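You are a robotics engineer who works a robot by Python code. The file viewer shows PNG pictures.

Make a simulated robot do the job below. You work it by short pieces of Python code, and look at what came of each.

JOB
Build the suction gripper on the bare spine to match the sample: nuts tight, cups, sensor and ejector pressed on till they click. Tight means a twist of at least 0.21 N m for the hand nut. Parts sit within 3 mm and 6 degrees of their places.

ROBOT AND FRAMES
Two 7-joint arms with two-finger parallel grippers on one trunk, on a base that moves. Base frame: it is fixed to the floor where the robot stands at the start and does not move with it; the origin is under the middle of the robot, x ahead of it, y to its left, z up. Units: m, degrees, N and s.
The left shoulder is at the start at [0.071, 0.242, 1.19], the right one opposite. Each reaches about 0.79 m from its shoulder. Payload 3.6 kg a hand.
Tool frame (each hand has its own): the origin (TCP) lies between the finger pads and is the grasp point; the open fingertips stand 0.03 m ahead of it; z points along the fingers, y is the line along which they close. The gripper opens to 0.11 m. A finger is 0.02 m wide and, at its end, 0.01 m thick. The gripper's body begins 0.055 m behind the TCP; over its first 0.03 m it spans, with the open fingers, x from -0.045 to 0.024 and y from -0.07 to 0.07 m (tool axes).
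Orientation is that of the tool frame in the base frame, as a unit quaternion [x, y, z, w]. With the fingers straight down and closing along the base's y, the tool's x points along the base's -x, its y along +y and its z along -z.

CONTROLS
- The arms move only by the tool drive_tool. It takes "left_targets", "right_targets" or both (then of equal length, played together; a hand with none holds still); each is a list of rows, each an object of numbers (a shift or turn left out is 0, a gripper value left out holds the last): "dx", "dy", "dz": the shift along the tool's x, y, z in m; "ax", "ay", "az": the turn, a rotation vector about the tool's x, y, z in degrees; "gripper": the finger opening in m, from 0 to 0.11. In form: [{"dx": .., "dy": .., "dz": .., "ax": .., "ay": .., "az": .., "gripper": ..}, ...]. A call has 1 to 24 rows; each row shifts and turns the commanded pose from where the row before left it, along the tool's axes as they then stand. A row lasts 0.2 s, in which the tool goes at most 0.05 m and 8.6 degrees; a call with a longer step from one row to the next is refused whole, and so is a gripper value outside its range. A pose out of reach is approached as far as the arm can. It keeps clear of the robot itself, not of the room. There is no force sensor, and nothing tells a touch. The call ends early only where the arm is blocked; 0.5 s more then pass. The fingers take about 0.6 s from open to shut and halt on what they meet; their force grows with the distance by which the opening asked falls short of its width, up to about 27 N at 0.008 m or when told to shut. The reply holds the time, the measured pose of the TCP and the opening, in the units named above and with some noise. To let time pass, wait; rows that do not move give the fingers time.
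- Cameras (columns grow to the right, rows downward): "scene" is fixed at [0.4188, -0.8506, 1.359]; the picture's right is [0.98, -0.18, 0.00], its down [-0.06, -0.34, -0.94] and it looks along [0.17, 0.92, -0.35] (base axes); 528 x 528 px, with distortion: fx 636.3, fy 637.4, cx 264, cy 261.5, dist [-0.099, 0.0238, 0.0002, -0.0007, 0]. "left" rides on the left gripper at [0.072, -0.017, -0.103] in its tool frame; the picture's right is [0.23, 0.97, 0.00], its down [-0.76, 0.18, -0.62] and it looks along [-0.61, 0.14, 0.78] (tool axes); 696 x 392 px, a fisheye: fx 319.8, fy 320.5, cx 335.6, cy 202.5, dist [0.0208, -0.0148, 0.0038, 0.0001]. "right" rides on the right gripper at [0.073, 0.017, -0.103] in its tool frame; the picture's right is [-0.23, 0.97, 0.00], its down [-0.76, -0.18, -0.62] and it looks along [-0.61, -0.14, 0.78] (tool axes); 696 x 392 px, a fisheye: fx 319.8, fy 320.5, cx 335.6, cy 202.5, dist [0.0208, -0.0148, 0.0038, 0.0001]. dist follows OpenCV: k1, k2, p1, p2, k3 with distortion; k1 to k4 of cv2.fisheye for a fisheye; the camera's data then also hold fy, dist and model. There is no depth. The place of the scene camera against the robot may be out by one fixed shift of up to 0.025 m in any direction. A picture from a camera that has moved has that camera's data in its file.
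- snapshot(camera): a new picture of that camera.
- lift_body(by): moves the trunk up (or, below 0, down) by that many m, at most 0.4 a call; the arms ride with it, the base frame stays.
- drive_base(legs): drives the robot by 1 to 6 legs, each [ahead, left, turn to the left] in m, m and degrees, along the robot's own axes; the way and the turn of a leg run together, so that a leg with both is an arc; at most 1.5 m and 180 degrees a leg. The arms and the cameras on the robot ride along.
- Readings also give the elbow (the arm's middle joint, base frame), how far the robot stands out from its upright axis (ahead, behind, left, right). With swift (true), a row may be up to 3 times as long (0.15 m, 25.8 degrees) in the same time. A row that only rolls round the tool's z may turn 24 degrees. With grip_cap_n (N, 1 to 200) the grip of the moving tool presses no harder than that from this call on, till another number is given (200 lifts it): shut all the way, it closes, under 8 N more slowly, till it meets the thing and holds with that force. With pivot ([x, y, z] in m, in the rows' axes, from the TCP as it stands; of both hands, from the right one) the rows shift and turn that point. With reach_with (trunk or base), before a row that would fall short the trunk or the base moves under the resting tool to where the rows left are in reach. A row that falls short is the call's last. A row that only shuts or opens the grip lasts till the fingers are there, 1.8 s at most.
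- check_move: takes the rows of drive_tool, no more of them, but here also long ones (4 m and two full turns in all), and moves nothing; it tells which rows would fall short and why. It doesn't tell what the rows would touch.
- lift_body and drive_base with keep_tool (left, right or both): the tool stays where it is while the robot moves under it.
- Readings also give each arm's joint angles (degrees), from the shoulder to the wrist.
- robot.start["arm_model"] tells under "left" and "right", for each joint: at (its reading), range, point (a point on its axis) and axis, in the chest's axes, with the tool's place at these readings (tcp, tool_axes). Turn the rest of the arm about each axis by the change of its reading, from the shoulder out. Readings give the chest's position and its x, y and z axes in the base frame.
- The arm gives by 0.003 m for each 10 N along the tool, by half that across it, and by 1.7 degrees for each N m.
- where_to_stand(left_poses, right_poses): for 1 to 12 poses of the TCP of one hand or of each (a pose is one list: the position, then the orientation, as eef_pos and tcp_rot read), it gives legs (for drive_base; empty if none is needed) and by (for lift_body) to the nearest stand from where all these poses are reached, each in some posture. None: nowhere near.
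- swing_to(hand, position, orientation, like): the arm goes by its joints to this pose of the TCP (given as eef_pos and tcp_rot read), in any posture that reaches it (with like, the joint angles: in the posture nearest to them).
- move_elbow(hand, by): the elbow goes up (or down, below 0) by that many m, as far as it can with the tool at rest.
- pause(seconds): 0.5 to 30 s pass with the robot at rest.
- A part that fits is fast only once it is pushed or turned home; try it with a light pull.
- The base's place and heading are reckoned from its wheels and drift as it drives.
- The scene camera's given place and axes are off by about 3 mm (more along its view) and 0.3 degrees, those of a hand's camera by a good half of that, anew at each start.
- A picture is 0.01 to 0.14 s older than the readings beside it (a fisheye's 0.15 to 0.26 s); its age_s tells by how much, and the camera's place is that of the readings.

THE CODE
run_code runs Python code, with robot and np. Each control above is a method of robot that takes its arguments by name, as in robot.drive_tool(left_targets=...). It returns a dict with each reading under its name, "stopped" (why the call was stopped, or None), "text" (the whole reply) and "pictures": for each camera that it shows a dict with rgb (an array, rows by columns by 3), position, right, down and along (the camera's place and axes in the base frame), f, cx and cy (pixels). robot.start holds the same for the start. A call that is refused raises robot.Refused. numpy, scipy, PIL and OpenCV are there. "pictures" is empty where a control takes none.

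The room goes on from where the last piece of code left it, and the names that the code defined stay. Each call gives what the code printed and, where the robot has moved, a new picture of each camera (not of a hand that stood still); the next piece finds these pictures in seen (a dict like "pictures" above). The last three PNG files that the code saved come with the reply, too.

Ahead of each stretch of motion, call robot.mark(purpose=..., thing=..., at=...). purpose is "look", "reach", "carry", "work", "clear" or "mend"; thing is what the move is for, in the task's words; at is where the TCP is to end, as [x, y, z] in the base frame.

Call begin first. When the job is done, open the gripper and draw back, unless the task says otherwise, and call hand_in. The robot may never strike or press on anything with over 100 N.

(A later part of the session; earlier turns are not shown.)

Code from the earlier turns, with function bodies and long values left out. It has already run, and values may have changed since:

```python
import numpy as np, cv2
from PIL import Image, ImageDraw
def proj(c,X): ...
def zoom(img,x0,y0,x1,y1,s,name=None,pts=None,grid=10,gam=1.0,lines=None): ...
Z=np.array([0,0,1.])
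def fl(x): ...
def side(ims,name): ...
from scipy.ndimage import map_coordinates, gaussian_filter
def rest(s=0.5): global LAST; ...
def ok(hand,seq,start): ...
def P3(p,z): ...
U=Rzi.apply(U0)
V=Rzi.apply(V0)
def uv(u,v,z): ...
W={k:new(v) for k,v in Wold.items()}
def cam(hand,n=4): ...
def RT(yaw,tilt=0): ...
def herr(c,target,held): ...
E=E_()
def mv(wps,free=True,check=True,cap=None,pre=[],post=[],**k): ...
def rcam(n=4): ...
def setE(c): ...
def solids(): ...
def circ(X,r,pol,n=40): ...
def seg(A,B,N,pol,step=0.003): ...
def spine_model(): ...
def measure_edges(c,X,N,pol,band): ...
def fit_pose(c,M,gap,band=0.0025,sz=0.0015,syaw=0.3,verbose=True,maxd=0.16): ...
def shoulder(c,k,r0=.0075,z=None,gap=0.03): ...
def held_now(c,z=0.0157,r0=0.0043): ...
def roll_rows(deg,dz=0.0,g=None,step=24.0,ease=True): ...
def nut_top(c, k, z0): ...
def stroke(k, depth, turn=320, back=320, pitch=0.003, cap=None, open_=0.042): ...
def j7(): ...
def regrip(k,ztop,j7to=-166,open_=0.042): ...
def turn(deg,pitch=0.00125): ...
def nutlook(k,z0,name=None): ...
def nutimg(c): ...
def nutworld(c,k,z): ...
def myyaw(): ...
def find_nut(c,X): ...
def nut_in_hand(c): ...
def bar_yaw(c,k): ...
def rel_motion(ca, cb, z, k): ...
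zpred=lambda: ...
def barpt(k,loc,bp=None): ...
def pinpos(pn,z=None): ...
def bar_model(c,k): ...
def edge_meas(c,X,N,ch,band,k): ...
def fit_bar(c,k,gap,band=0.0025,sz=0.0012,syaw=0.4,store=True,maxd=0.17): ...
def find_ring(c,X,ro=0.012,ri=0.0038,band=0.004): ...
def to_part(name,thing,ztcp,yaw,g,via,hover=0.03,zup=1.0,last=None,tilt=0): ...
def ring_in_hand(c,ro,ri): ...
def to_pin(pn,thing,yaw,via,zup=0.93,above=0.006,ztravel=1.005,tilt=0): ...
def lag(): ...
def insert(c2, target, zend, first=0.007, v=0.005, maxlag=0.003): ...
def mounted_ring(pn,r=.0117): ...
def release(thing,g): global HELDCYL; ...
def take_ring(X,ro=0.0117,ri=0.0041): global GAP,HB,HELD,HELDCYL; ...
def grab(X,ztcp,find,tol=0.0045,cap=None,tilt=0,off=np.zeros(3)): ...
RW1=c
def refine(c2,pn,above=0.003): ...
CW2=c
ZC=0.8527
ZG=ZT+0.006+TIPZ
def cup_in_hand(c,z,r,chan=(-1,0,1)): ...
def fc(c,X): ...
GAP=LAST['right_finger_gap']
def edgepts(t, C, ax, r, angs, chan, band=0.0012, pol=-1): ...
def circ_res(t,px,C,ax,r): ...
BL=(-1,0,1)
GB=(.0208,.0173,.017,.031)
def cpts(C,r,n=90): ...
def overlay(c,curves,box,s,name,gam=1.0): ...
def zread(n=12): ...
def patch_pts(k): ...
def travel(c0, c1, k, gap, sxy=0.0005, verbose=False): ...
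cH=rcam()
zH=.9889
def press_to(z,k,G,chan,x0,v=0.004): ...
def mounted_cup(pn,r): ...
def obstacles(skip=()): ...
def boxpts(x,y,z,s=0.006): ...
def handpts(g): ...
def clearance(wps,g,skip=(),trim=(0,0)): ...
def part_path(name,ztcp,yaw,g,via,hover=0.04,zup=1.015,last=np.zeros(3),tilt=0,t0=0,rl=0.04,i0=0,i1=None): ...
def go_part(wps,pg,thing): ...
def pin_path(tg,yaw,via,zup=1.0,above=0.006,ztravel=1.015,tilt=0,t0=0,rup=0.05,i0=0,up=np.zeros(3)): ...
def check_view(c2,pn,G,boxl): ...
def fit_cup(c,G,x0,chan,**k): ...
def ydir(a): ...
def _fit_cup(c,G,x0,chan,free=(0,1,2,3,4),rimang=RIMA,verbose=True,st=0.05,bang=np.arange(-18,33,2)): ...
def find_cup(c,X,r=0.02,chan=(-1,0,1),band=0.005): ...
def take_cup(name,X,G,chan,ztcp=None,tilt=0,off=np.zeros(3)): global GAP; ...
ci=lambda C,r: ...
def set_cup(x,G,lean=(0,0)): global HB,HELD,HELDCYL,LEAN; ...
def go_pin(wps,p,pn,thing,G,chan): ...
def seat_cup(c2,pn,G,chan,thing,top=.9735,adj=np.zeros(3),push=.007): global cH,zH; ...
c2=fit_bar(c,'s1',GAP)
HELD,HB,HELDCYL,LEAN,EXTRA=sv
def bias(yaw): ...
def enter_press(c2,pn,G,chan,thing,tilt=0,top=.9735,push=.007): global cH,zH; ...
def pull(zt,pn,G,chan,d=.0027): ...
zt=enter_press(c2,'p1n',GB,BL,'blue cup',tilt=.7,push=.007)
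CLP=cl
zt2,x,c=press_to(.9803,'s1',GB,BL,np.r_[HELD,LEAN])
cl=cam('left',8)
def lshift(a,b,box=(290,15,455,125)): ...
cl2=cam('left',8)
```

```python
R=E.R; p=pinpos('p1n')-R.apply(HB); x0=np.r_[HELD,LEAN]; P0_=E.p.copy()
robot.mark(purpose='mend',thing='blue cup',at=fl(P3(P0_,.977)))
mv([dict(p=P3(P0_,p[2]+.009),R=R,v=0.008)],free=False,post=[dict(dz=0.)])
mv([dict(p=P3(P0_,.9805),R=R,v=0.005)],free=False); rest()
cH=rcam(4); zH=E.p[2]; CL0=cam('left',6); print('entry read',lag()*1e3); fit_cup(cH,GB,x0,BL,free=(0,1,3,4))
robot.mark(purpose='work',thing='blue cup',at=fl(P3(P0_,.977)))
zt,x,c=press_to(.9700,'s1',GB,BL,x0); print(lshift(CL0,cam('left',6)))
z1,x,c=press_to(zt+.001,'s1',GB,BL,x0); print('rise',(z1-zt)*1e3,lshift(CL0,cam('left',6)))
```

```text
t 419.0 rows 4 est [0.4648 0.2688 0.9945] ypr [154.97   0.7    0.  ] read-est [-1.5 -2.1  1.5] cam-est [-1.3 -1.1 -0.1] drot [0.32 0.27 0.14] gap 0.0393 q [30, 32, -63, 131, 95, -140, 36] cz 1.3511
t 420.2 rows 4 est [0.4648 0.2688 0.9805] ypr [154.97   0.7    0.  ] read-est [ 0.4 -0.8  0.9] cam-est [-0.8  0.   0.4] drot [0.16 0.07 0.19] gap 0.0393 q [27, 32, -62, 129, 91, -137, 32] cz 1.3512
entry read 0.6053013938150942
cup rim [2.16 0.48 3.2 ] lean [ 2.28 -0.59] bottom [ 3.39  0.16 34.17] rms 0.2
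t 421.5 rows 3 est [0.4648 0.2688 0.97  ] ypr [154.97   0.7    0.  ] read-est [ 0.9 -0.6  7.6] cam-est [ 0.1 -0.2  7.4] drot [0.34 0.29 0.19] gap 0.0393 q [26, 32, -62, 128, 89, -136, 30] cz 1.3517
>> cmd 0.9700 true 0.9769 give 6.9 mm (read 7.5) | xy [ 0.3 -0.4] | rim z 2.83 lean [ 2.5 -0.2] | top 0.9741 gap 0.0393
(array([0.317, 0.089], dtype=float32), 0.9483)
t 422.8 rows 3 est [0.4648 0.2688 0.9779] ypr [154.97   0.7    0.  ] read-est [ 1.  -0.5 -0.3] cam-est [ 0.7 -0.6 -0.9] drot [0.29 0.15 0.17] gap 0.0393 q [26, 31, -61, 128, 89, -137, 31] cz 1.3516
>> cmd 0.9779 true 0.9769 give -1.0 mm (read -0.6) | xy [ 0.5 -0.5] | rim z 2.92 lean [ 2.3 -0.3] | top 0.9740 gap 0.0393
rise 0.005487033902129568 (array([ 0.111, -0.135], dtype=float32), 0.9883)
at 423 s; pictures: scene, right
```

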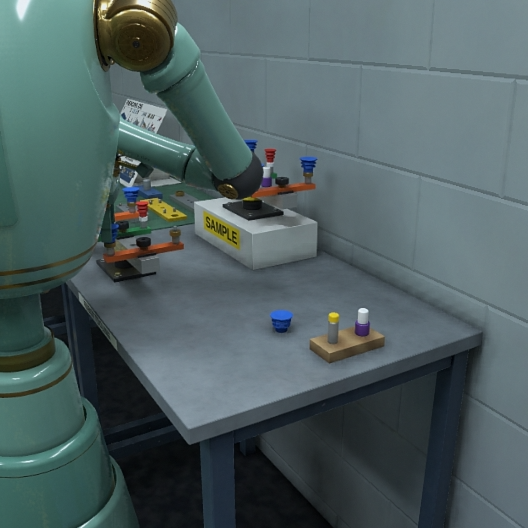

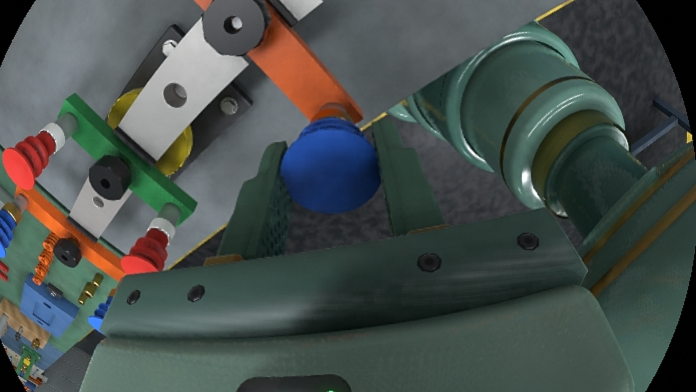

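```python
z1,x,c=press_to(zt+.0019,'s1',GB,BL,x0); print('rise',(z1-zt)*1e3,lshift(CL0,cam('left',6)))
```

```text
t 424.0 rows 1 est [0.4648 0.2688 0.9788] ypr [154.97   0.7    0.  ] read-est [-0.3 -1.   0.4] cam-est [ 0.2  0.1 -0.2] drot [0.15 0.   0.19] gap 0.0393 q [26, 31, -62, 129, 90, -137, 32] cz 1.3521
>> cmd 0.9788 true 0.9791 give 0.3 mm (read 1.2) | xy [ 0.5 -0.3] | rim z 2.27 lean [ 2.8 -0.5] | top 0.9769 gap 0.0393
rise 2.21724223821107 (array([-0.073, -0.05 ], dtype=float32), 0.9953)
at 424 s; pictures: scene
```

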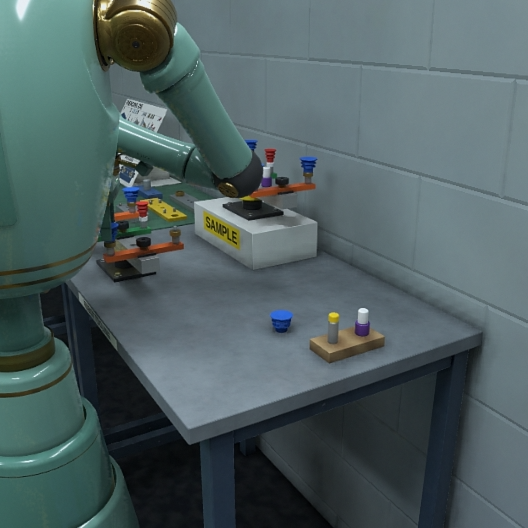

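```python
import matplotlib
```

```text
Traceback (most recent call last):
  File "code168", line 1, in <module>
    import matplotlib
ModuleNotFoundError: No module named 'matplotlib'
at 424 s; pictures: none, as the robot has not moved
```

```python
def elev(c,pn,off,zr=(.895,.985),w=.026,res=.0001):
    # vertical plane facing the camera, off = distance from the pin's axis toward the camera
    C=pinpos(pn); d=np.array(c['position'])-C; d[2]=0; d/=np.linalg.norm(d); h=np.cross(Z,d)
    zs=np.arange(zr[1],zr[0],-res); xs=np.arange(-w,w,res)
    Xs=P3(C,0)+d*off+xs[None,:,None]*h+zs[:,None,None]*Z; q=proj(c,Xs.reshape(-1,3))
    im=np.stack([map_coordinates(c['rgb'][...,j].astype(np.float32),[q[:,1],q[:,0]],order=3,mode='nearest') for j in range(3)],1).reshape(len(zs),len(xs),3)
    return im,zs
def edge_z(c,pn,off,z0,chan,pol,band=.003,w=.003):
    im,zs=elev(c,pn,off,(z0-band,z0+band),w,.00005); pr=(im@np.array(chan,np.float32)).mean(1); g=-pol*np.gradient(gaussian_filter(pr,4)); k=g.argmax(); return round(zs[k]*1e3,2)
for pn in ('p1n','p3n'):
    print(pn,'shoulder base',edge_z(CLP,pn,.0075,.914,(1,0,-1),-1),'ring bottom',edge_z(CLP,pn,.0117,.931,(0,1,-1),1),'neck bottom',edge_z(CLP,pn,.0111,.941,(-1,0,1),1),'rim near',edge_z(CLP,pn,.0208,.971,(0,0.5,1),1),'rim far',edge_z(CLP,pn,-.0208,.972,(-1,0,1),-1))
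ims=[]
for pn in ('p1n','p3n'):
    im,zs=elev(CLP,pn,.0113,(.895,1.0)); im=Image.fromarray((np.clip(im/255,0,1)**.6*255).astype(np.uint8)); d=ImageDraw.Draw(im)
    for z in np.arange(.90,1.0,.01): y=(1.0-z)/.0001; d.line([(0,y),(40,y)],fill=(255,255,0)); d.text((42,y-5),'%.2f'%z,fill=(255,255,0))
    ims.append(im)
side(ims,'a.png')
```

```text
p1n shoulder base 911.55 ring bottom 929.85 neck bottom 939.4 rim near 970.45 rim far 970.75
p3n shoulder base 911.45 ring bottom 928.95 neck bottom 938.85 rim near 969.5 rim far 970.75
at 424 s; pictures: a.png
```

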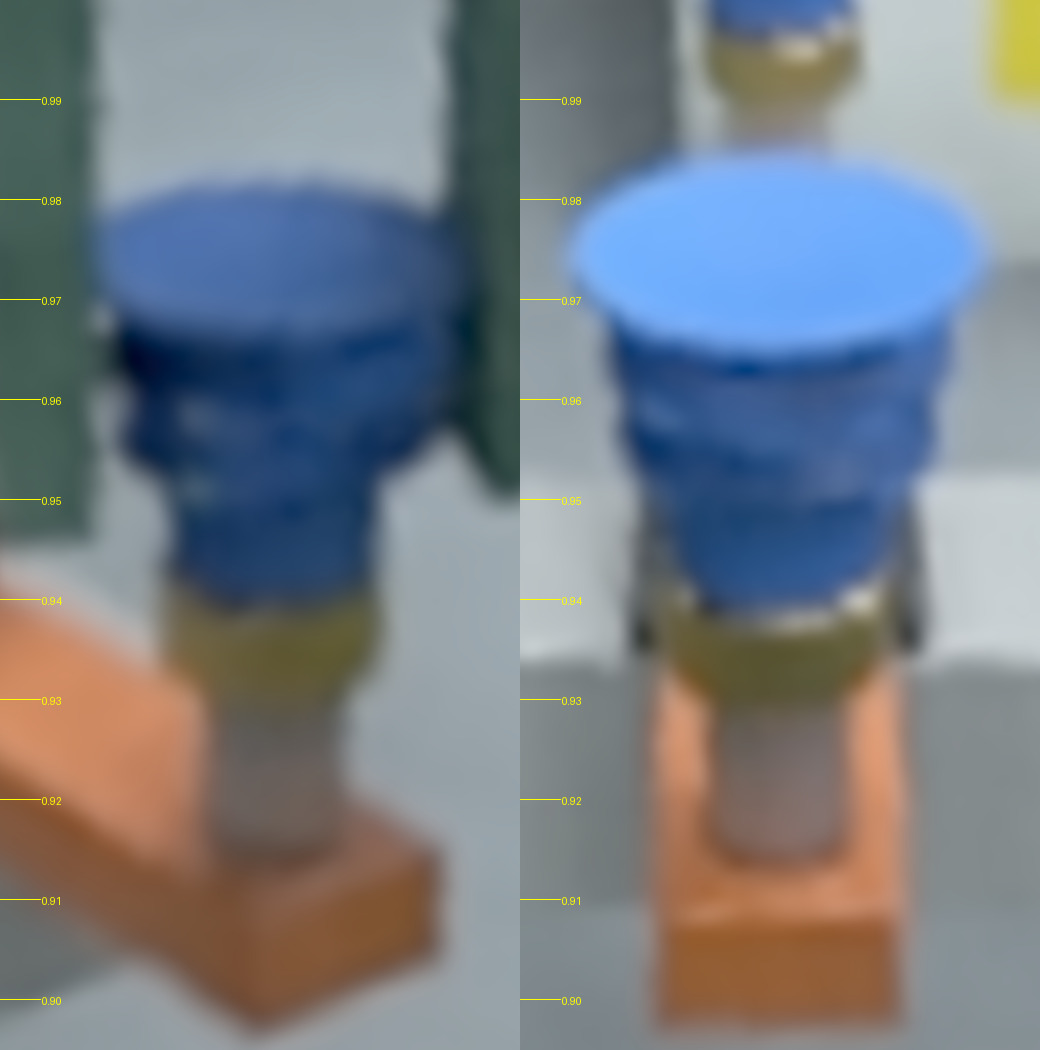

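```python
R=E.R; p=pinpos('p1n')-R.apply(HB)
robot.mark(purpose='mend',thing='blue cup',at=fl(P3(E.p,p[2]+.035)))
mv([dict(p=P3(E.p,p[2]+.035),R=R,v=0.015)],free=False); rest()
c=rcam(8); CUP_UP=c
for i in range(2): x,hb=fit_cup(c,GB,np.r_[HELD,LEAN],BL)
cl=cam('left',8); CL_UP=cl
side([zoom(cl['rgb'],185,25,245,115,9,gam=.6),zoom(c['rgb'],275,30,385,225,5,gam=.7)],'a.png')
```

```text
t 425.8 rows 4 est [0.4648 0.2688 1.0205] ypr [154.97   0.7    0.  ] read-est [-0.5 -0.1  0.7] cam-est [ 0.1 -0.4  0.2] drot [0.09 0.04 0.03] gap 0.0393 q [36, 33, -66, 134, 103, -141, 43] cz 1.3521
cup rim [2.12 0.47 2.95] lean [ 1.85 -0.39] bottom [ 3.12  0.26 33.94] rms 0.102
cup rim [2.12 0.47 2.95] lean [ 1.85 -0.39] bottom [ 3.12  0.26 33.94] rms 0.102
at 426 s; pictures: scene, right, a.png
```

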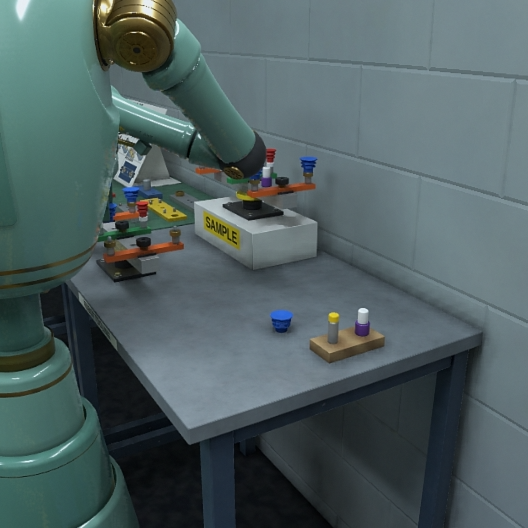

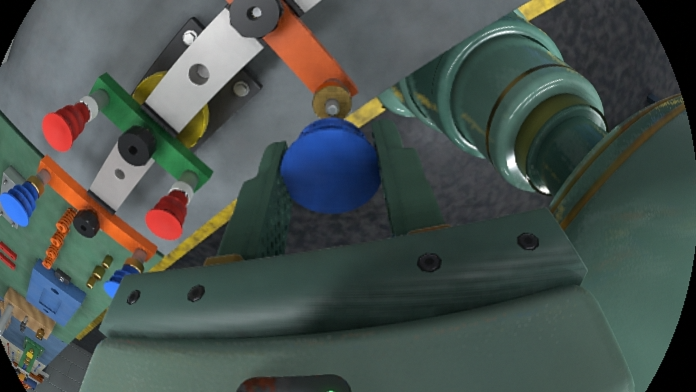

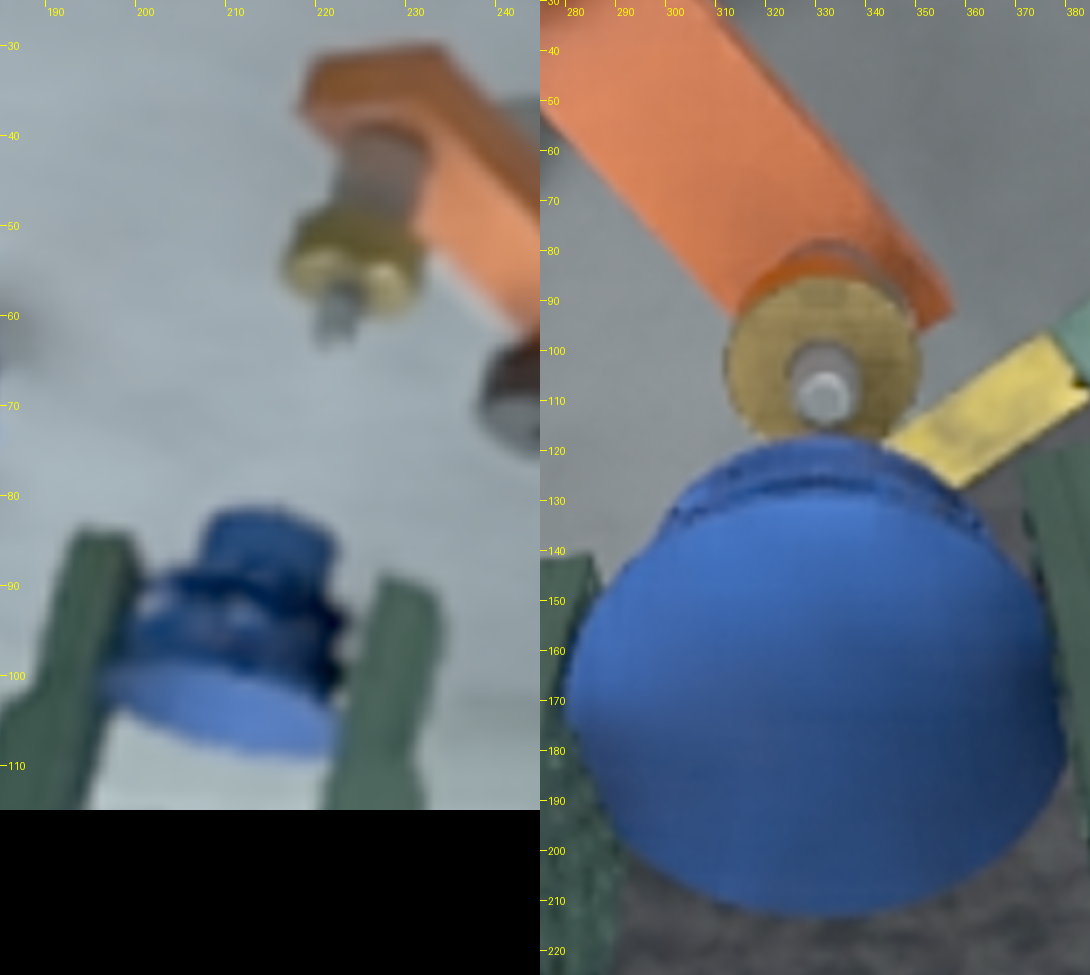

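```python
set_cup([.00212,.00045,.003],GB,(np.tan(np.radians(1.5)),-.003))
R=RT(155,1.5); p=pinpos('p1n')-R.apply(HB)
robot.mark(purpose='mend',thing='blue cup',at=fl(P3(p,.977)))
mv([dict(p=p+[0,0,.006],R=R,v=0.012)],free=False); rest()
c=rcam(6); fit_cup(c,GB,np.r_[HELD,LEAN],BL); c2=fit_bar(c,'s1',GAP); herr(c2,pinpos('p1n'),HB)
zt=enter_press(c2,'p1n',GB,BL,'blue cup',tilt=1.5,push=.007)
z2=press_to(E.p[2]-.0025,'s1',GB,BL,np.r_[HELD,LEAN])[0]
z3=press_to(E.p[2]-.0025,'s1',GB,BL,np.r_[HELD,LEAN])[0]
```

```text
t 427.4 rows 4 est [0.4647 0.2688 0.9914] ypr [155.    1.5  -0. ] read-est [-0.8  0.8 -0.3] cam-est [ 0.1  1.6 -1.3] drot [-0.01 -0.4   0.08] gap 0.0393 q [30, 32, -63, 130, 94, -137, 34] cz 1.3521
cup rim [2.14 0.45 2.9 ] lean [ 1.97 -0.22] bottom [ 3.21  0.33 33.88] rms 0.112
fix u,v,z,yaw [ 0.24  0.89  1.41 -0.  ] sd [0.16 0.25 0.37] bar [0.22 0.09 0.09] rms 0.13 {'hE': (40, 0.03), 'e-10.29': (32, 0.04), 'e-10.23': (2, -0.1), 'e10.29': (30, 0.03), 'side': (47, -0.08), 'end-1': (3, -0.0)}
held - target (u,v,z) mm [0.24 0.74 7.41] yaw 155.0
t 428.8 rows 3 est [0.4647 0.269  0.9804] ypr [155.    1.5   0. ] read-est [ 0.2 -1.1 -0.1] cam-est [ 1.  -0.5 -0.2] drot [ 0.11 -0.31  0.19] gap 0.0393 q [27, 32, -62, 129, 90, -135, 31] cz 1.3521
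cup rim [2.23 0.55 3.  ] lean [ 1.53 -0.76] bottom [ 3.06  0.14 33.99] rms 0.228
entry give 0.3 read -0.1 [ 0.6 -0.4  0.3]
t 430.1 rows 3 est [0.4647 0.269  0.9696] ypr [155.    1.5   0. ] read-est [ 2.2 -0.9  8. ] cam-est [ 0.7 -0.3  7. ] drot [ 0.39 -0.32  0.11] gap 0.0393 q [27, 32, -62, 128, 88, -134, 30] cz 1.351
>> cmd 0.9696 true 0.9782 give 8.7 mm (read 7.5) | xy [ 0.5 -0.3] | rim z 3.01 lean [ 1.4 -0.3] | top 0.9752 gap 0.0393
t 431.3 rows 1 est [0.4647 0.269  0.9671] ypr [155.    1.5   0. ] read-est [ 2.2 -0.9 10.4] cam-est [ 0.9  0.1 10.2] drot [ 0.56 -0.24  0.19] gap 0.0393 q [27, 32, -62, 129, 88, -134, 29] cz 1.3509
>> cmd 0.9671 true 0.9780 give 11.0 mm (read 9.5) | xy [ 0.4 -0.1] | rim z 2.68 lean [2.2 0. ] | top 0.9754 gap 0.0393
t 432.3 rows 1 est [0.4647 0.269  0.9646] ypr [155.    1.5   0. ] read-est [ 0.9 -2.1 13.3] cam-est [ 0.7 -0.8 11.6] drot [ 0.4  -0.04  0.23] gap 0.0389 q [26, 32, -62, 128, 88, -134, 29] cz 1.3518
>> cmd 0.9646 true 0.9772 give 12.6 mm (read 12.4) | xy [ 0.1 -0.1] | rim z 1.95 lean [ 2.  -0.2] | top 0.9752 gap 0.0388
at 433 s; pictures: scene, right
```

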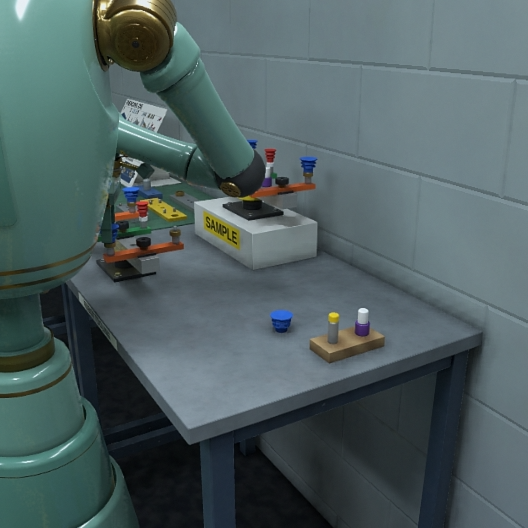

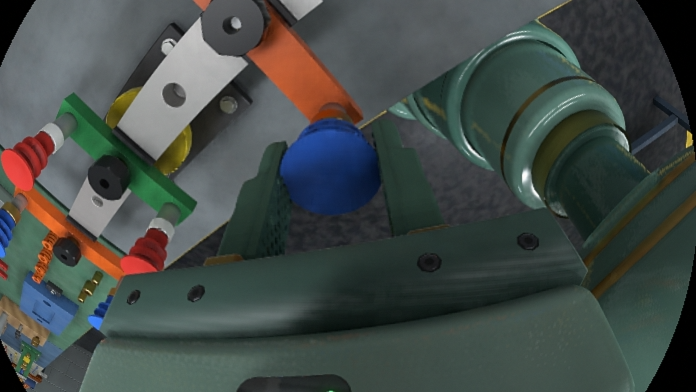

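```python
x0=np.r_[HELD[:2],.002,LEAN]
for d in (.0006,.0013):
    z4,x,c=press_to(z3+d,'s1',GB,BL,x0); print('   rise',round((z4-z3)*1e3,2))
    if z4-z3>.0005: break
```

```text
t 433.9 rows 4 est [0.4647 0.269  0.9778] ypr [155.    1.5   0. ] read-est [ 0.9 -2.1  0. ] cam-est [ 1.5 -1.2 -2.1] drot [ 0.2  -0.12  0.19] gap 0.0388 q [26, 32, -61, 129, 88, -135, 29] cz 1.3511
>> cmd 0.9778 true 0.9768 give -1.0 mm (read -1.1) | xy [ 0.3 -0.2] | rim z 1.96 lean [ 1.7 -0.1] | top 0.9748 gap 0.0388
   rise -0.39
t 434.7 rows 1 est [0.4647 0.269  0.9785] ypr [155.    1.5   0. ] read-est [ 0.9 -2.1 -0.7] cam-est [ 1.5 -1.1 -2.8] drot [ 0.18 -0.2   0.19] gap 0.0388 q [26, 32, -61, 128, 88, -135, 29] cz 1.3513
>> cmd 0.9785 true 0.9768 give -1.7 mm (read -1.7) | xy [ 0.3 -0.2] | rim z 1.97 lean [ 1.7 -0.1] | top 0.9748 gap 0.0388
   rise -0.41
at 435 s; pictures: scene
```

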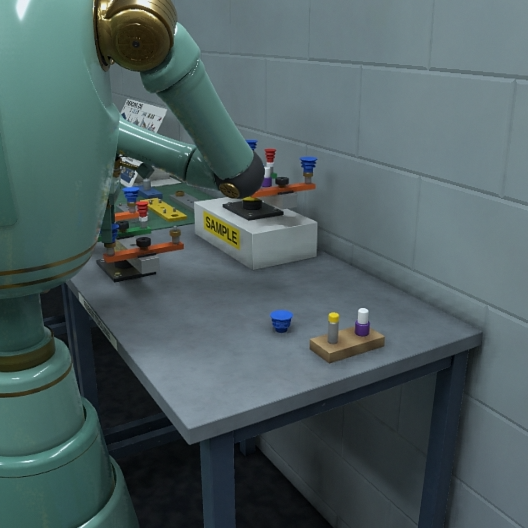

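```python
z5,x,c=press_to(z4+.0027,'s1',GB,BL,x0); print('   rise',round((z5-z4)*1e3,2))
```

```text
t 435.8 rows 1 est [0.4647 0.269  0.9795] ypr [155.    1.5   0. ] read-est [ 0.5 -1.1  0.8] cam-est [ 1.  -0.6  0.2] drot [ 0.1  -0.09  0.16] gap 0.0387 q [26, 32, -62, 129, 90, -136, 30] cz 1.3515
>> cmd 0.9795 true 0.9795 give 0.0 mm (read -0.3) | xy [ 0.  -0.5] | rim z 1.32 lean [ 2.4 -0.3] | top 0.9782 gap 0.0387
   rise 2.7
at 436 s; pictures: scene
```

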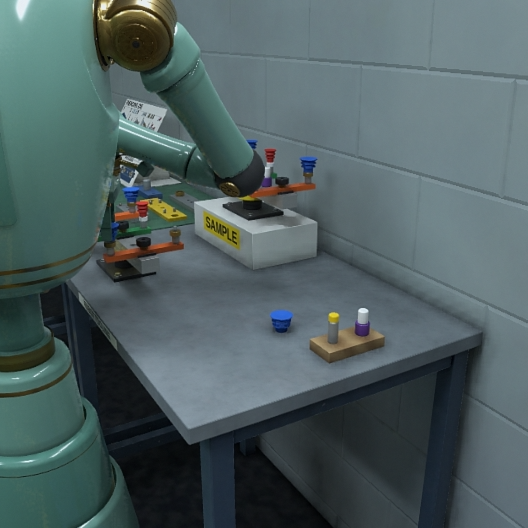

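```python
R=E.R; P0_=E.p.copy()
robot.mark(purpose='mend',thing='blue cup',at=fl(P3(P0_,.977)))
mv([dict(p=P3(P0_,.997),R=R,v=0.008)],free=False,post=[dict(dz=0.)])
mv([dict(p=P3(P0_,.9805),R=R,v=0.005)],free=False); rest()
c=rcam(4); tv,cm=travel(cH,c,'s1',GAP); print('entry',np.round(tv-cm,1),lag()*1e3); fit_cup(c,GB,x0,BL); assert tv[2]-cm[2]<2
robot.mark(purpose='work',thing='blue cup',at=fl(P3(P0_,.977)))
zt,x,c=press_to(.9695,'s1',GB,BL,x0)
z1,x,c=press_to(.9779,'s1',GB,BL,x0); print('rise',(z1-zt)*1e3)
```

```text
t 437.2 rows 4 est [0.4647 0.269  0.997 ] ypr [155.    1.5   0. ] read-est [ 0.5 -1.5 -0.5] cam-est [-0.7 -0.7 -1.6] drot [-0.06 -0.2   0.22] gap 0.0387 q [30, 33, -63, 131, 95, -138, 35] cz 1.3513
t 438.3 rows 4 est [0.4647 0.269  0.9805] ypr [155.    1.5   0. ] read-est [ 0.4 -1.8 -0.3] cam-est [ 1.1 -2.  -0.9] drot [-0.02 -0.24  0.2 ] gap 0.0387 q [27, 32, -62, 129, 90, -135, 31] cz 1.3513
entry [ 0.1 -0.6 -0. ] -0.5691457614850348
cup rim [2.4  0.45 1.64] lean [ 2.04 -0.44] bottom [ 3.5   0.21 32.62] rms 0.203
t 439.7 rows 3 est [0.4647 0.269  0.9695] ypr [155.    1.5   0. ] read-est [ 0.2 -1.8  7.3] cam-est [ 1.8 -1.8  7.3] drot [ 0.32 -0.16  0.08] gap 0.0387 q [26, 32, -62, 128, 88, -134, 29] cz 1.352
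>> cmd 0.9695 true 0.9769 give 7.4 mm (read 7.3) | xy [ 0.3 -0.3] | rim z 2.05 lean [ 1.8 -0.4] | top 0.9748 gap 0.0387
t 441.1 rows 3 est [0.4647 0.269  0.9779] ypr [155.    1.5   0. ] read-est [ 0.2 -1.7 -1. ] cam-est [ 1.9 -1.7 -1. ] drot [ 0.27 -0.08  0.09] gap 0.0387 q [27, 32, -62, 129, 88, -134, 30] cz 1.3517
>> cmd 0.9779 true 0.9768 give -1.1 mm (read -1.0) | xy [ 0.3 -0.3] | rim z 2.07 lean [ 1.5 -0.4] | top 0.9747 gap 0.0387
rise -0.11324201102047571
at 442 s; pictures: scene
```

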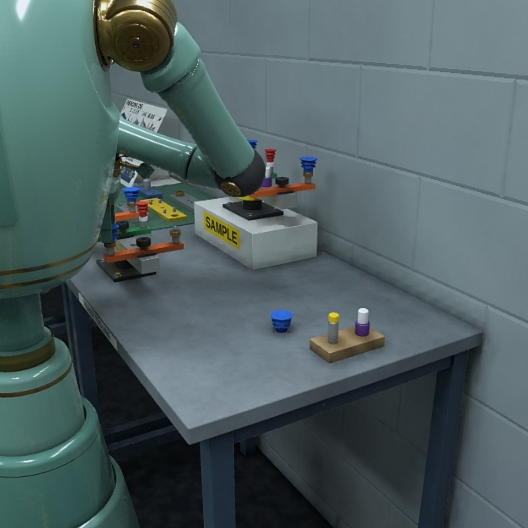

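```python
release('blue cup',0.056); mounted_cup('p1n',.021); rest(); CLA=cam('left',8)
wps,pg=part_path('bA',ZG,120,.056,[uv(.58,.14,1.02)],zup=1.022,last=-0.012*U+0.025*V,t0=1.5)
d=clearance(wps+[dict(p=pg,R=RT(120))],.056,skip=('bA',),trim=(1,0)); assert d>0.006
c=go_part(wps,pg,'blue cup')
X,e=find_cup(c,P3(W['bA'],ZC),.021)
cl=cam('left',8)
for pn in ('p1n','p3n'):
    print(pn,'shoulder base',edge_z(cl,pn,.0075,.914,(1,0,-1),-1),'ring bottom',edge_z(cl,pn,.0117,.931,(0,1,-1),1),'neck bottom',edge_z(cl,pn,.0111,.941,(-1,0,1),1),'rim near',edge_z(cl,pn,.0208,.971,(0,0.5,1),1),'rim far',edge_z(cl,pn,-.0208,.972,(-1,0,1),-1))
zoom(cl['rgb'],190,15,460,140,5,'a.png')
```

```text
14 rows; nearest: [('spine', 0.47, 0.27, 7, 'row', 1, [0.0, 0.03, 0.03]), ('sen', 0.72, -0.16, 47, 'row', 13, [0.1, 0.03, -0.08]), ('spine', 0.54, 0.27, 52, 'row', 1, [0.01, -0.03, 0.03]), ('spine', 0.45, 0.26, 53, 'row', 1, [0.01, -0.03, 0.03]), ('block', 0.68, -0.2, 59, 'row', 13, [0.01, 0.05, 0.01])]
NOT MOVED: right hand would fall short: row 5, 6, 7 (row 5: joint 4 at its end (1 is at the shoulder); short by 0.035 m and 3.0 degrees; another posture of the arm reaches the last pose; with reach_with the robot looks for a place from which the rows are in reach)
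Traceback (most recent call last):
  File "code175", line 4, in <module>
    c=go_part(wps,pg,'blue cup')
  File "code139", line 2, in go_part
    robot.mark(purpose='reach',thing=thing,at=fl(pg)); mv(wps); rest(); print('elbow',touv(LAST['right_elbow'])); return rcam()
                                                       ~~^^^^^
  File "code60", line 40, in mv
    if 'every row' not in t: print('NOT MOVED:',t); raise RuntimeError('out of reach')
                                                    ^^^^^^^^^^^^^^^^^^^^^^^^^^^^^^^^^^
RuntimeError: out of reach
at 443 s; pictures: scene, right
```

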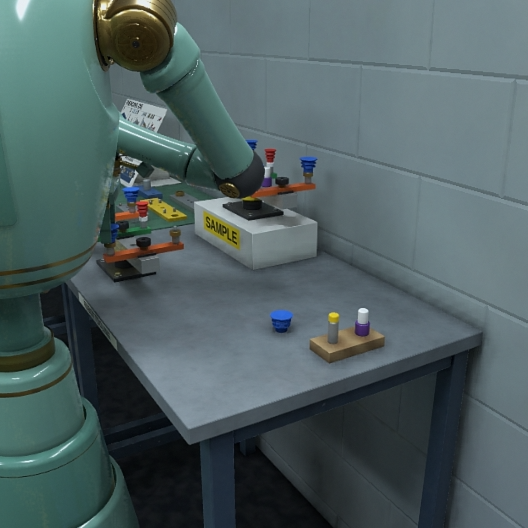

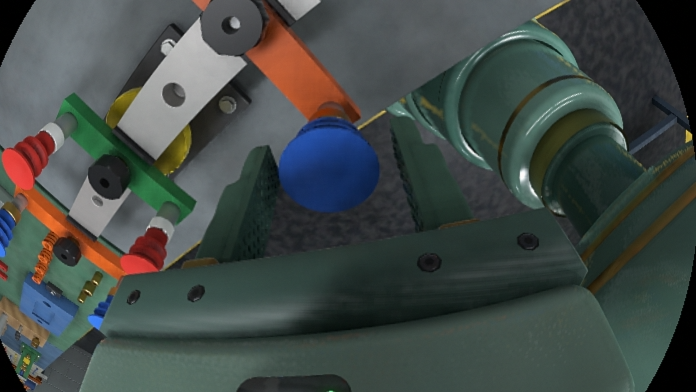

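```python
wps,pg=part_path('bA',ZG,120,.056,[uv(.67,.19,1.01)],zup=1.02,last=0.003*U+0.03*V,t0=1.5)
d=clearance(wps+[dict(p=pg,R=RT(120))],.056,skip=('bA',),trim=(1,0)); assert d>0.006
c=go_part(wps,pg,'blue cup')
X,e=find_cup(c,P3(W['bA'],ZC),.021)
cl=cam('left',8)
for pn in ('p1n','p3n'):
    print(pn,'shoulder base',edge_z(cl,pn,.0075,.914,(1,0,-1),-1),'ring bottom',edge_z(cl,pn,.0117,.931,(0,1,-1),1),'neck bottom',edge_z(cl,pn,.0111,.941,(-1,0,1),1),'rim near',edge_z(cl,pn,.0208,.971,(0,0.5,1),1),'rim far',edge_z(cl,pn,-.0208,.972,(-1,0,1),-1))
zoom(cl['rgb'],190,15,460,200,5,'a.png')
```

```text
15 rows; nearest: [('spine', 0.47, 0.27, 7, 'row', 1, [0.0, 0.03, 0.03]), ('spine', 0.61, 0.27, 35, 'row', 5, [-0.01, -0.04, 0.03]), ('sen', 0.72, -0.16, 47, 'row', 14, [0.1, 0.03, -0.08]), ('spine', 0.54, 0.27, 52, 'row', 1, [0.01, -0.03, 0.03]), ('spine', 0.45, 0.26, 53, 'row', 1, [0.01, -0.03, 0.03])]
t 446.0 rows 14 est [ 0.686  -0.0448  0.8969] ypr [120.05  -0.06   0.07] read-est [ 0.4 -1.4  1. ] cam-est [ 0.7 -0.6 -0.1] drot [-0.18 -0.01  0.1 ] gap 0.0558 q [-20, 97, -59, 121, 30, -30, 22] cz 1.3516
elbow [ 0.7482 -0.1258  1.359 ]
  rim [ 0.6851 -0.0431  0.8527] 20.92 0.05
p1n shoulder base 913.1 ring bottom 931.55 neck bottom 941.3 rim near 972.45 rim far 972.7
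p3n shoulder base 911.7 ring bottom 930.15 neck bottom 940.6 rim near 970.8 rim far 971.95
at 446 s; pictures: scene, right, a.png
```

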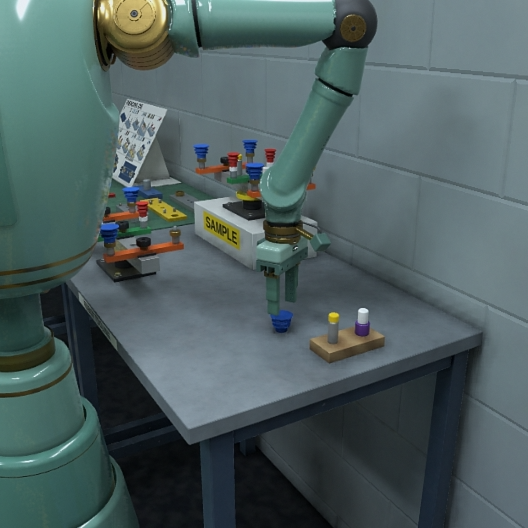

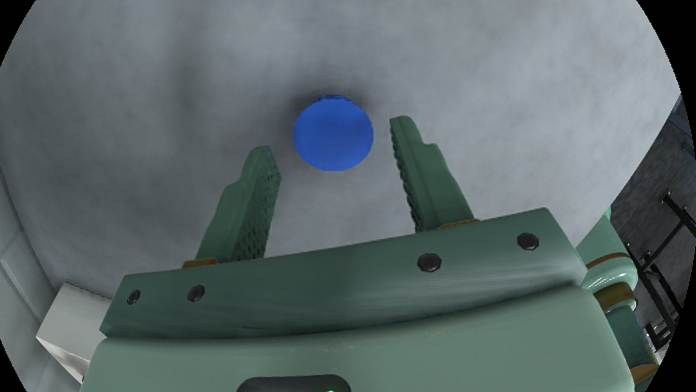

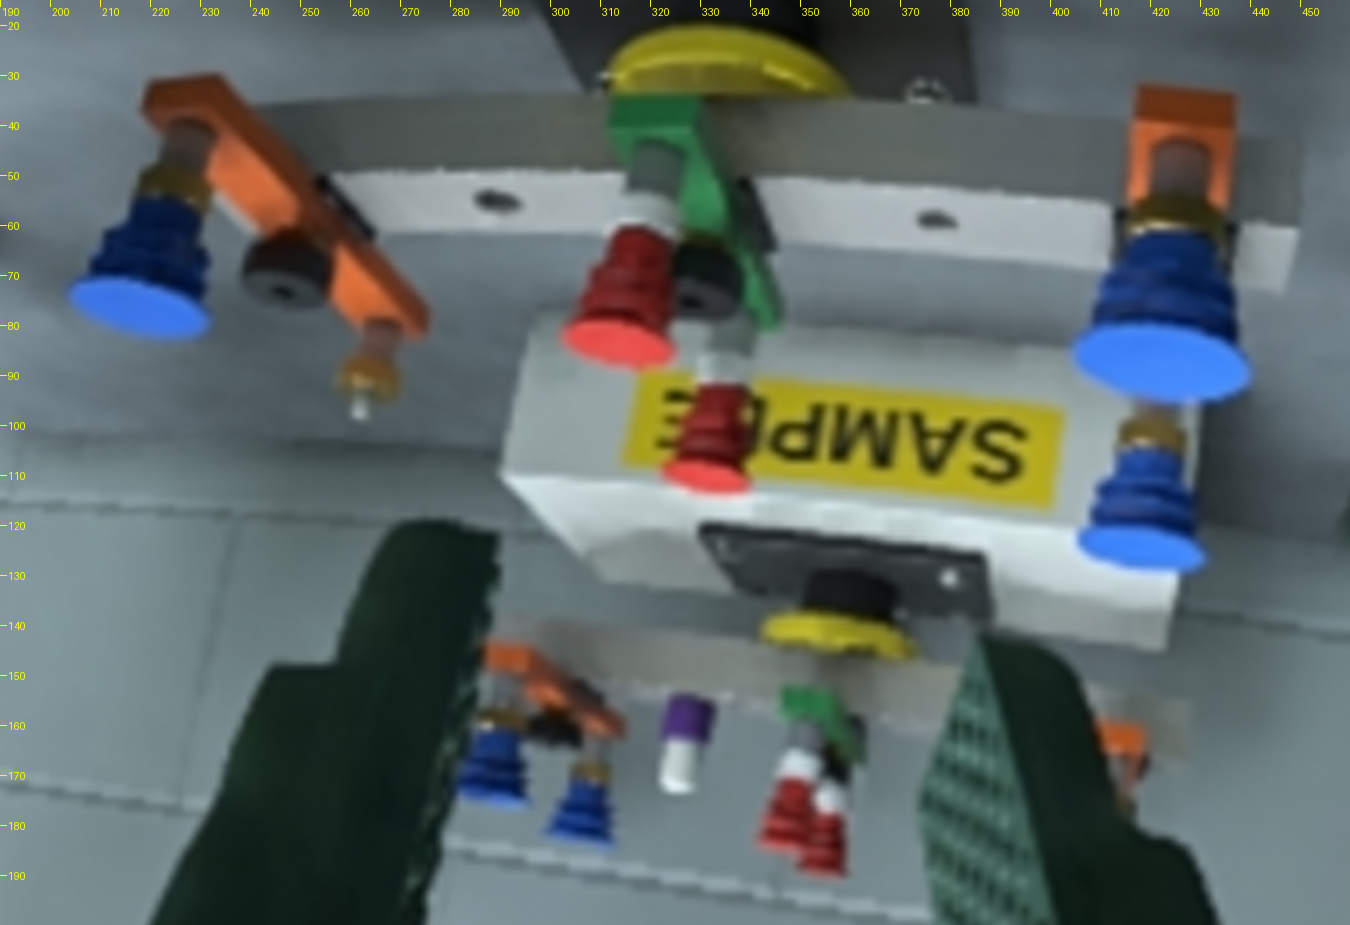

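```python
c,xh,hb=take_cup('bA',X,GB,BL)
set_cup([xh[0],.0004,xh[2]],GB)
wps,p=pin_path(pinpos('p1f'),120,[uv(.68,.16,1.01)],zup=.93)
d=clearance(wps,GAP,trim=(0,2))
print(ok('right',[(w['p'],w['R']) for w in wps]+[(p-[0,0,.024],wps[-1]['R'])],(E.p,E.R)))
```

```text
t 447.6 rows 5 est [ 0.6856 -0.0437  0.8556] ypr [120.09  -0.04   0.02] read-est [ 0.8 -1.5 -0.4] cam-est [ 0.8 -0.5 -1. ] drot [-0.13 -0.04  0.1 ] gap 0.0558 q [-20, 88, -56, 113, 34, -32, 14] cz 1.3516
  rim [ 0.6854 -0.0448  0.8527] 20.65 0.05
moved by [ 0.8 -1.5  0. ] fit 0.05
t 448.6 rows 1 est [ 0.6856 -0.0437  0.8556] ypr [120.09  -0.04   0.02] read-est [1.1 0.3 0.1] cam-est [2.1 0.9 0.3] drot [-0.17 -0.04  0.1 ] gap 0.0385 q [-20, 88, -56, 113, 34, -32, 14] cz 1.3516
cup rim [1.02 0.31 2.14] lean [-0.3  -0.86] bottom [ 0.85 -0.16 33.14] rms 0.097
cup rim [1.01 0.32 2.16] lean [-0.36 -0.91] bottom [ 0.82 -0.17 33.16] rms 0.096
14 rows; nearest: [('spine', 0.61, 0.27, 25, 'row', 11, [-0.01, 0.0, 0.03]), ('sen', 0.72, -0.16, 49, 'row', 0, [0.1, 0.03, -0.08]), ('spine', 0.54, 0.27, 53, 'row', 11, [-0.01, 0.03, 0.03]), ('block', 0.68, -0.2, 58, 'row', 0, [0.01, 0.04, 0.01]), ('spine', 0.45, 0.26, 62, 'row', 11, [0.01, 0.0, 0.03])]
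ok
at 449 s; pictures: scene, right
```

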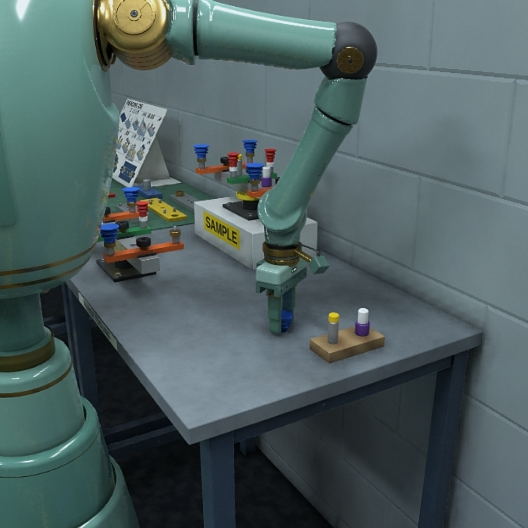

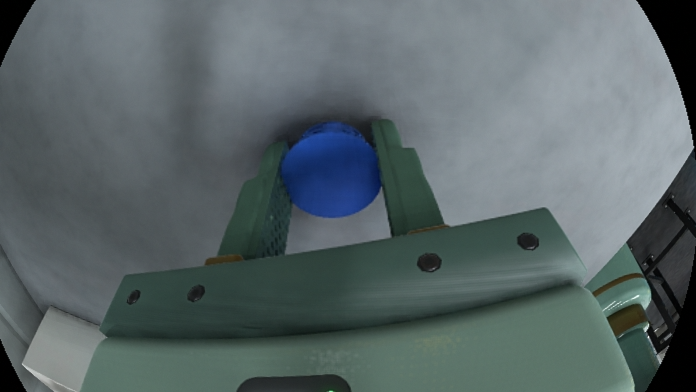

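```python
wps,p=pin_path(pinpos('p1f'),90,[uv(.68,.16,1.01)],zup=.93)
d=clearance(wps,GAP,trim=(0,2)); assert d>.01
assert ok('right',[(w['p'],w['R']) for w in wps]+[(p-[0,0,.024],wps[-1]['R'])],(E.p,E.R))=='ok'
c2=go_pin(wps,p,'p1f','blue cup',GB,BL)
check_view(c2,'p1f',GB,None)
```

```text
14 rows; nearest: [('spine', 0.61, 0.27, 25, 'row', 11, [-0.01, 0.01, 0.03]), ('sen', 0.72, -0.16, 49, 'row', 0, [0.1, 0.03, -0.08]), ('spine', 0.54, 0.27, 54, 'row', 11, [0.0, 0.03, 0.03]), ('block', 0.68, -0.2, 58, 'row', 0, [0.01, 0.04, 0.01]), ('spine', 0.45, 0.26, 62, 'row', 11, [0.01, 0.01, 0.03])]
t 451.9 rows 14 est [0.6096 0.2698 0.9904] ypr [90.05  0.05 -0.01] read-est [-0.3  0.2 -0. ] cam-est [-1.2  0.8 -0.1] drot [0.13 0.01 0.11] gap 0.0385 q [24, 47, -43, 122, 93, -125, 67] cz 1.3513
elbow [ 0.7022 -0.005   1.1484]
fix u,v,z,yaw [ 0.03 -0.78  0.94 -0.13] sd [0.15 0.21 0.28] bar [ 0.43 -0.02  0.04] rms 0.22 {'hE': (40, -0.09), 'e-10.29': (28, -0.01), 'e-10.23': (2, -0.11), 'e10.29': (4, 0.06), 'e10.23': (4, -0.08), 'end1': (19, 0.03), 'side': (81, -0.11), 'end-1': (3, 0.43)}
held - target (u,v,z) mm [-1.35  0.19  6.88] yaw 89.92
cup rim [1.16 0.52 2.16] lean [-0.04 -1.51] bottom [ 1.14 -0.3  33.15] rms 0.106
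at 452 s; pictures: scene, right, a.png
```

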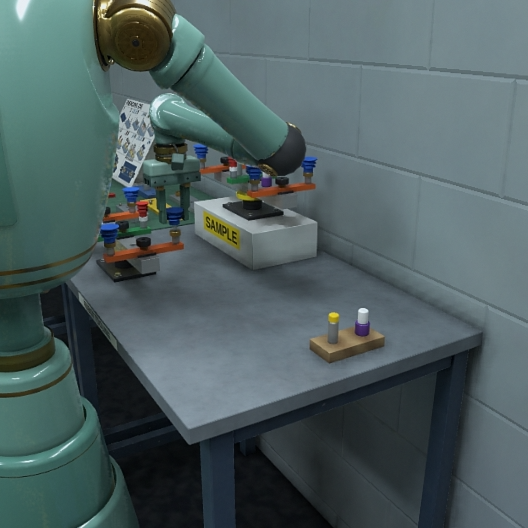

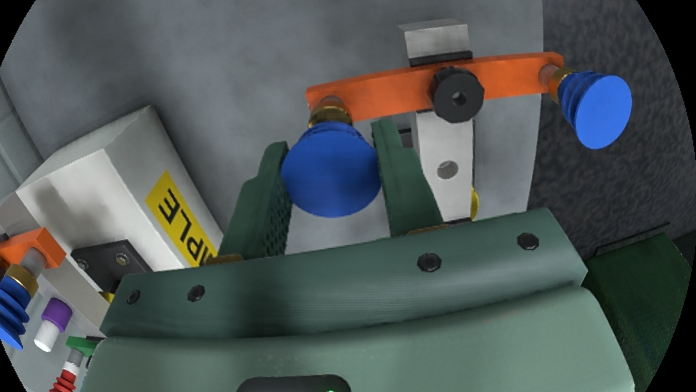

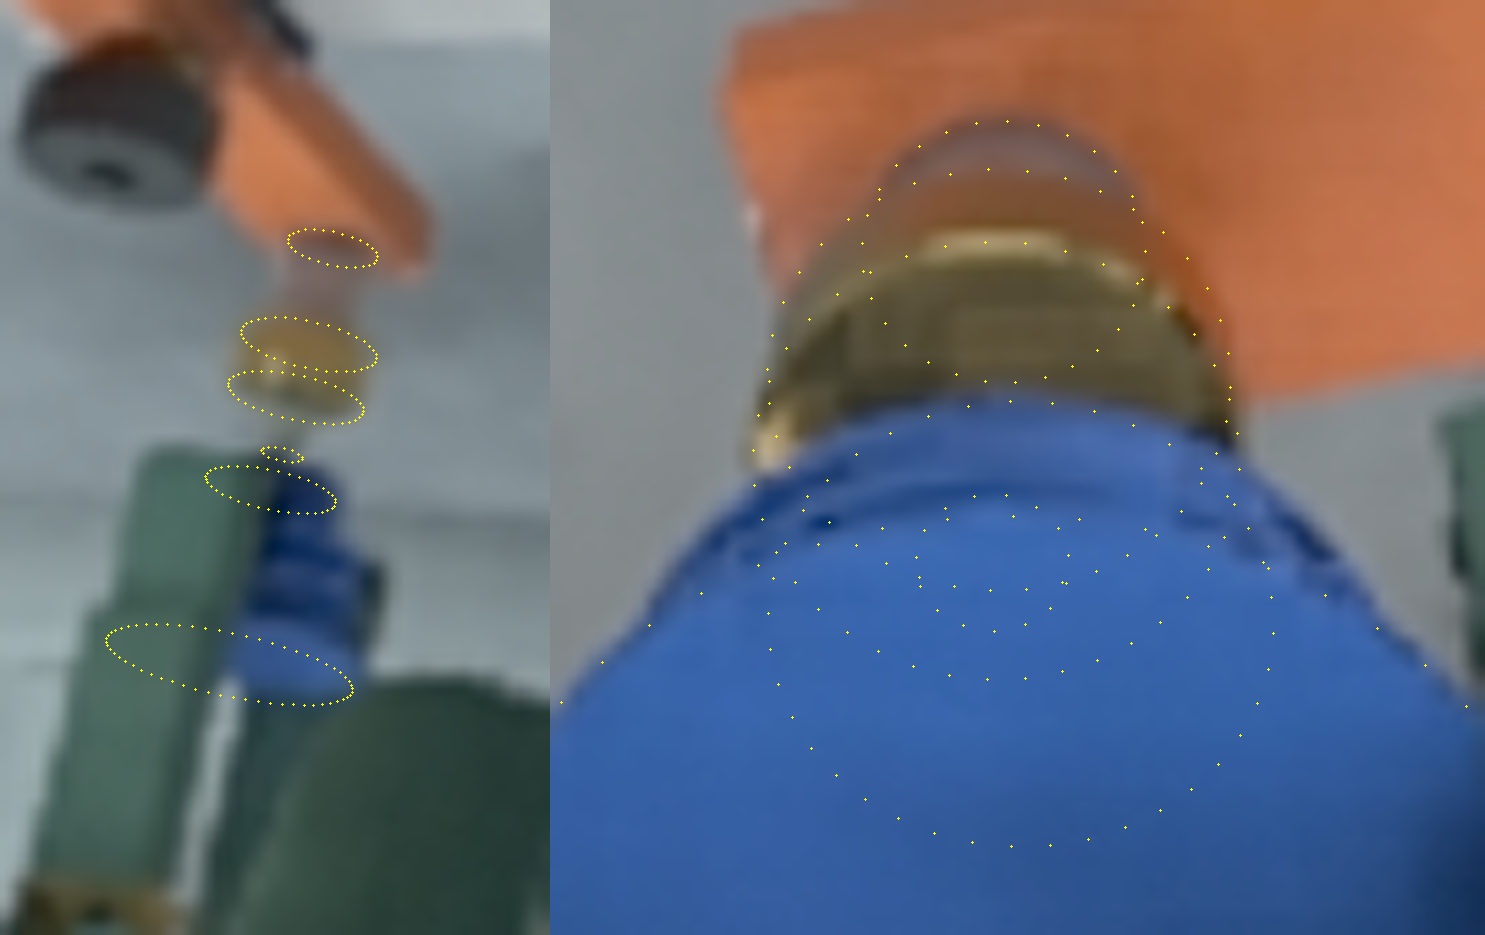

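```python
set_cup([.0011,.00045,.0022],GB,(0,-.01))
zt=enter_press(c2,'p1f',GB,BL,'blue cup',push=.006)
print('reading z',E.p[2]+lag())
```

```text
t 453.8 rows 3 est [0.6108 0.2689 0.9795] ypr [89.92 -0.    0.  ] read-est [-2.1  0.4 -0.2] cam-est [-0.6  0.4 -1. ] drot [ 0.02 -0.    0.2 ] gap 0.0385 q [22, 46, -43, 121, 91, -123, 65] cz 1.3513
cup rim [1.24 0.58 2.2 ] lean [-0.21 -1.91] bottom [ 1.12 -0.46 33.18] rms 0.191
entry give -0.3 read -0.6 [-0.2  0.1 -0.3]
t 455.2 rows 3 est [0.6108 0.2689 0.9697] ypr [89.92 -0.    0.  ] read-est [-0.2 -0.8  6.9] cam-est [-0.8 -1.2  6.7] drot [-0.04  0.55  0.26] gap 0.0386 q [22, 46, -42, 120, 90, -122, 64] cz 1.3516
>> cmd 0.9697 true 0.9769 give 7.2 mm (read 6.8) | xy [-0.6  0. ] | rim z 2.15 lean [-0.  -1.6] | top 0.9747 gap 0.0386
reading z 0.9765103653840197
at 456 s; pictures: scene, right
```

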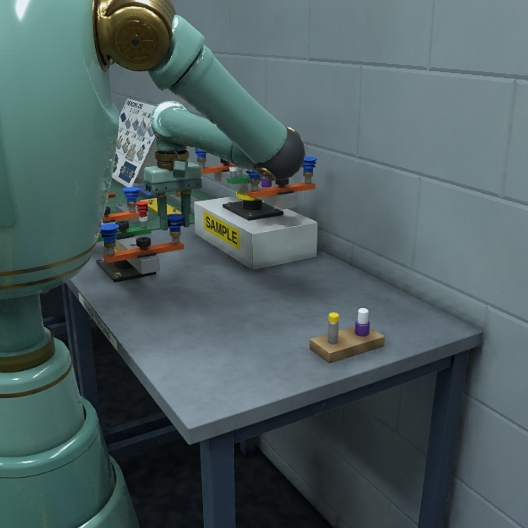

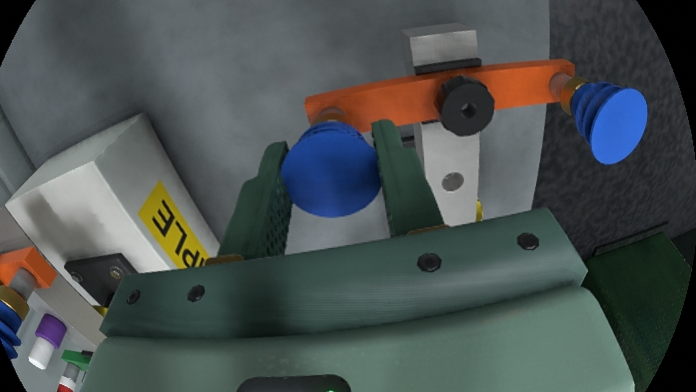

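```python
z1,x,c=press_to(zt+.0015,'s1',GB,BL,np.r_[HELD,LEAN]); print('rise',(z1-zt)*1e3)
```

```text
t 456.6 rows 3 est [0.6108 0.2689 0.9784] ypr [89.92 -0.    0.  ] read-est [-0.2 -0.8 -1.8] cam-est [-0.8 -1.2 -2. ] drot [-0.13  0.46  0.27] gap 0.0386 q [22, 46, -42, 121, 90, -122, 64] cz 1.3509
>> cmd 0.9784 true 0.9768 give -1.6 mm (read -1.9) | xy [-0.6 -0.1] | rim z 2.33 lean [-0.4 -1.6] | top 0.9745 gap 0.0386
rise -0.08124667940612174
at 457 s; pictures: scene
```

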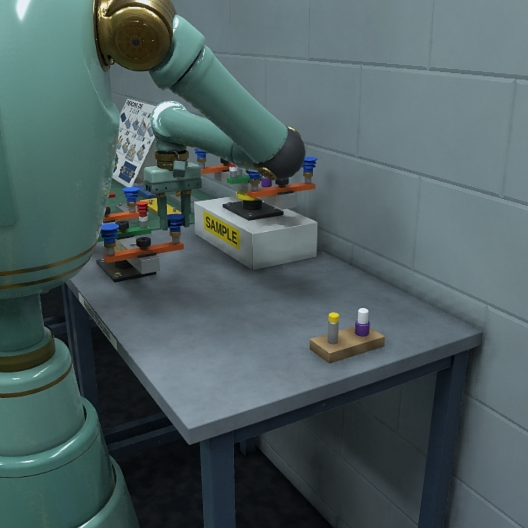

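```python
release('blue cup',0.056); mounted_cup('p1f',.021)
cs=cam('scene',8)
side([zoom(CW2['rgb'],530,80,696,220,5,gam=.7),zoom(cs['rgb'],220,140,290,200,11,gam=.7)],'a.png')
zoom(RW1['rgb'],0,0,696,392,2,'b.png',grid=50)
```

```text
at 458 s; pictures: scene, right, a.png, b.png
```

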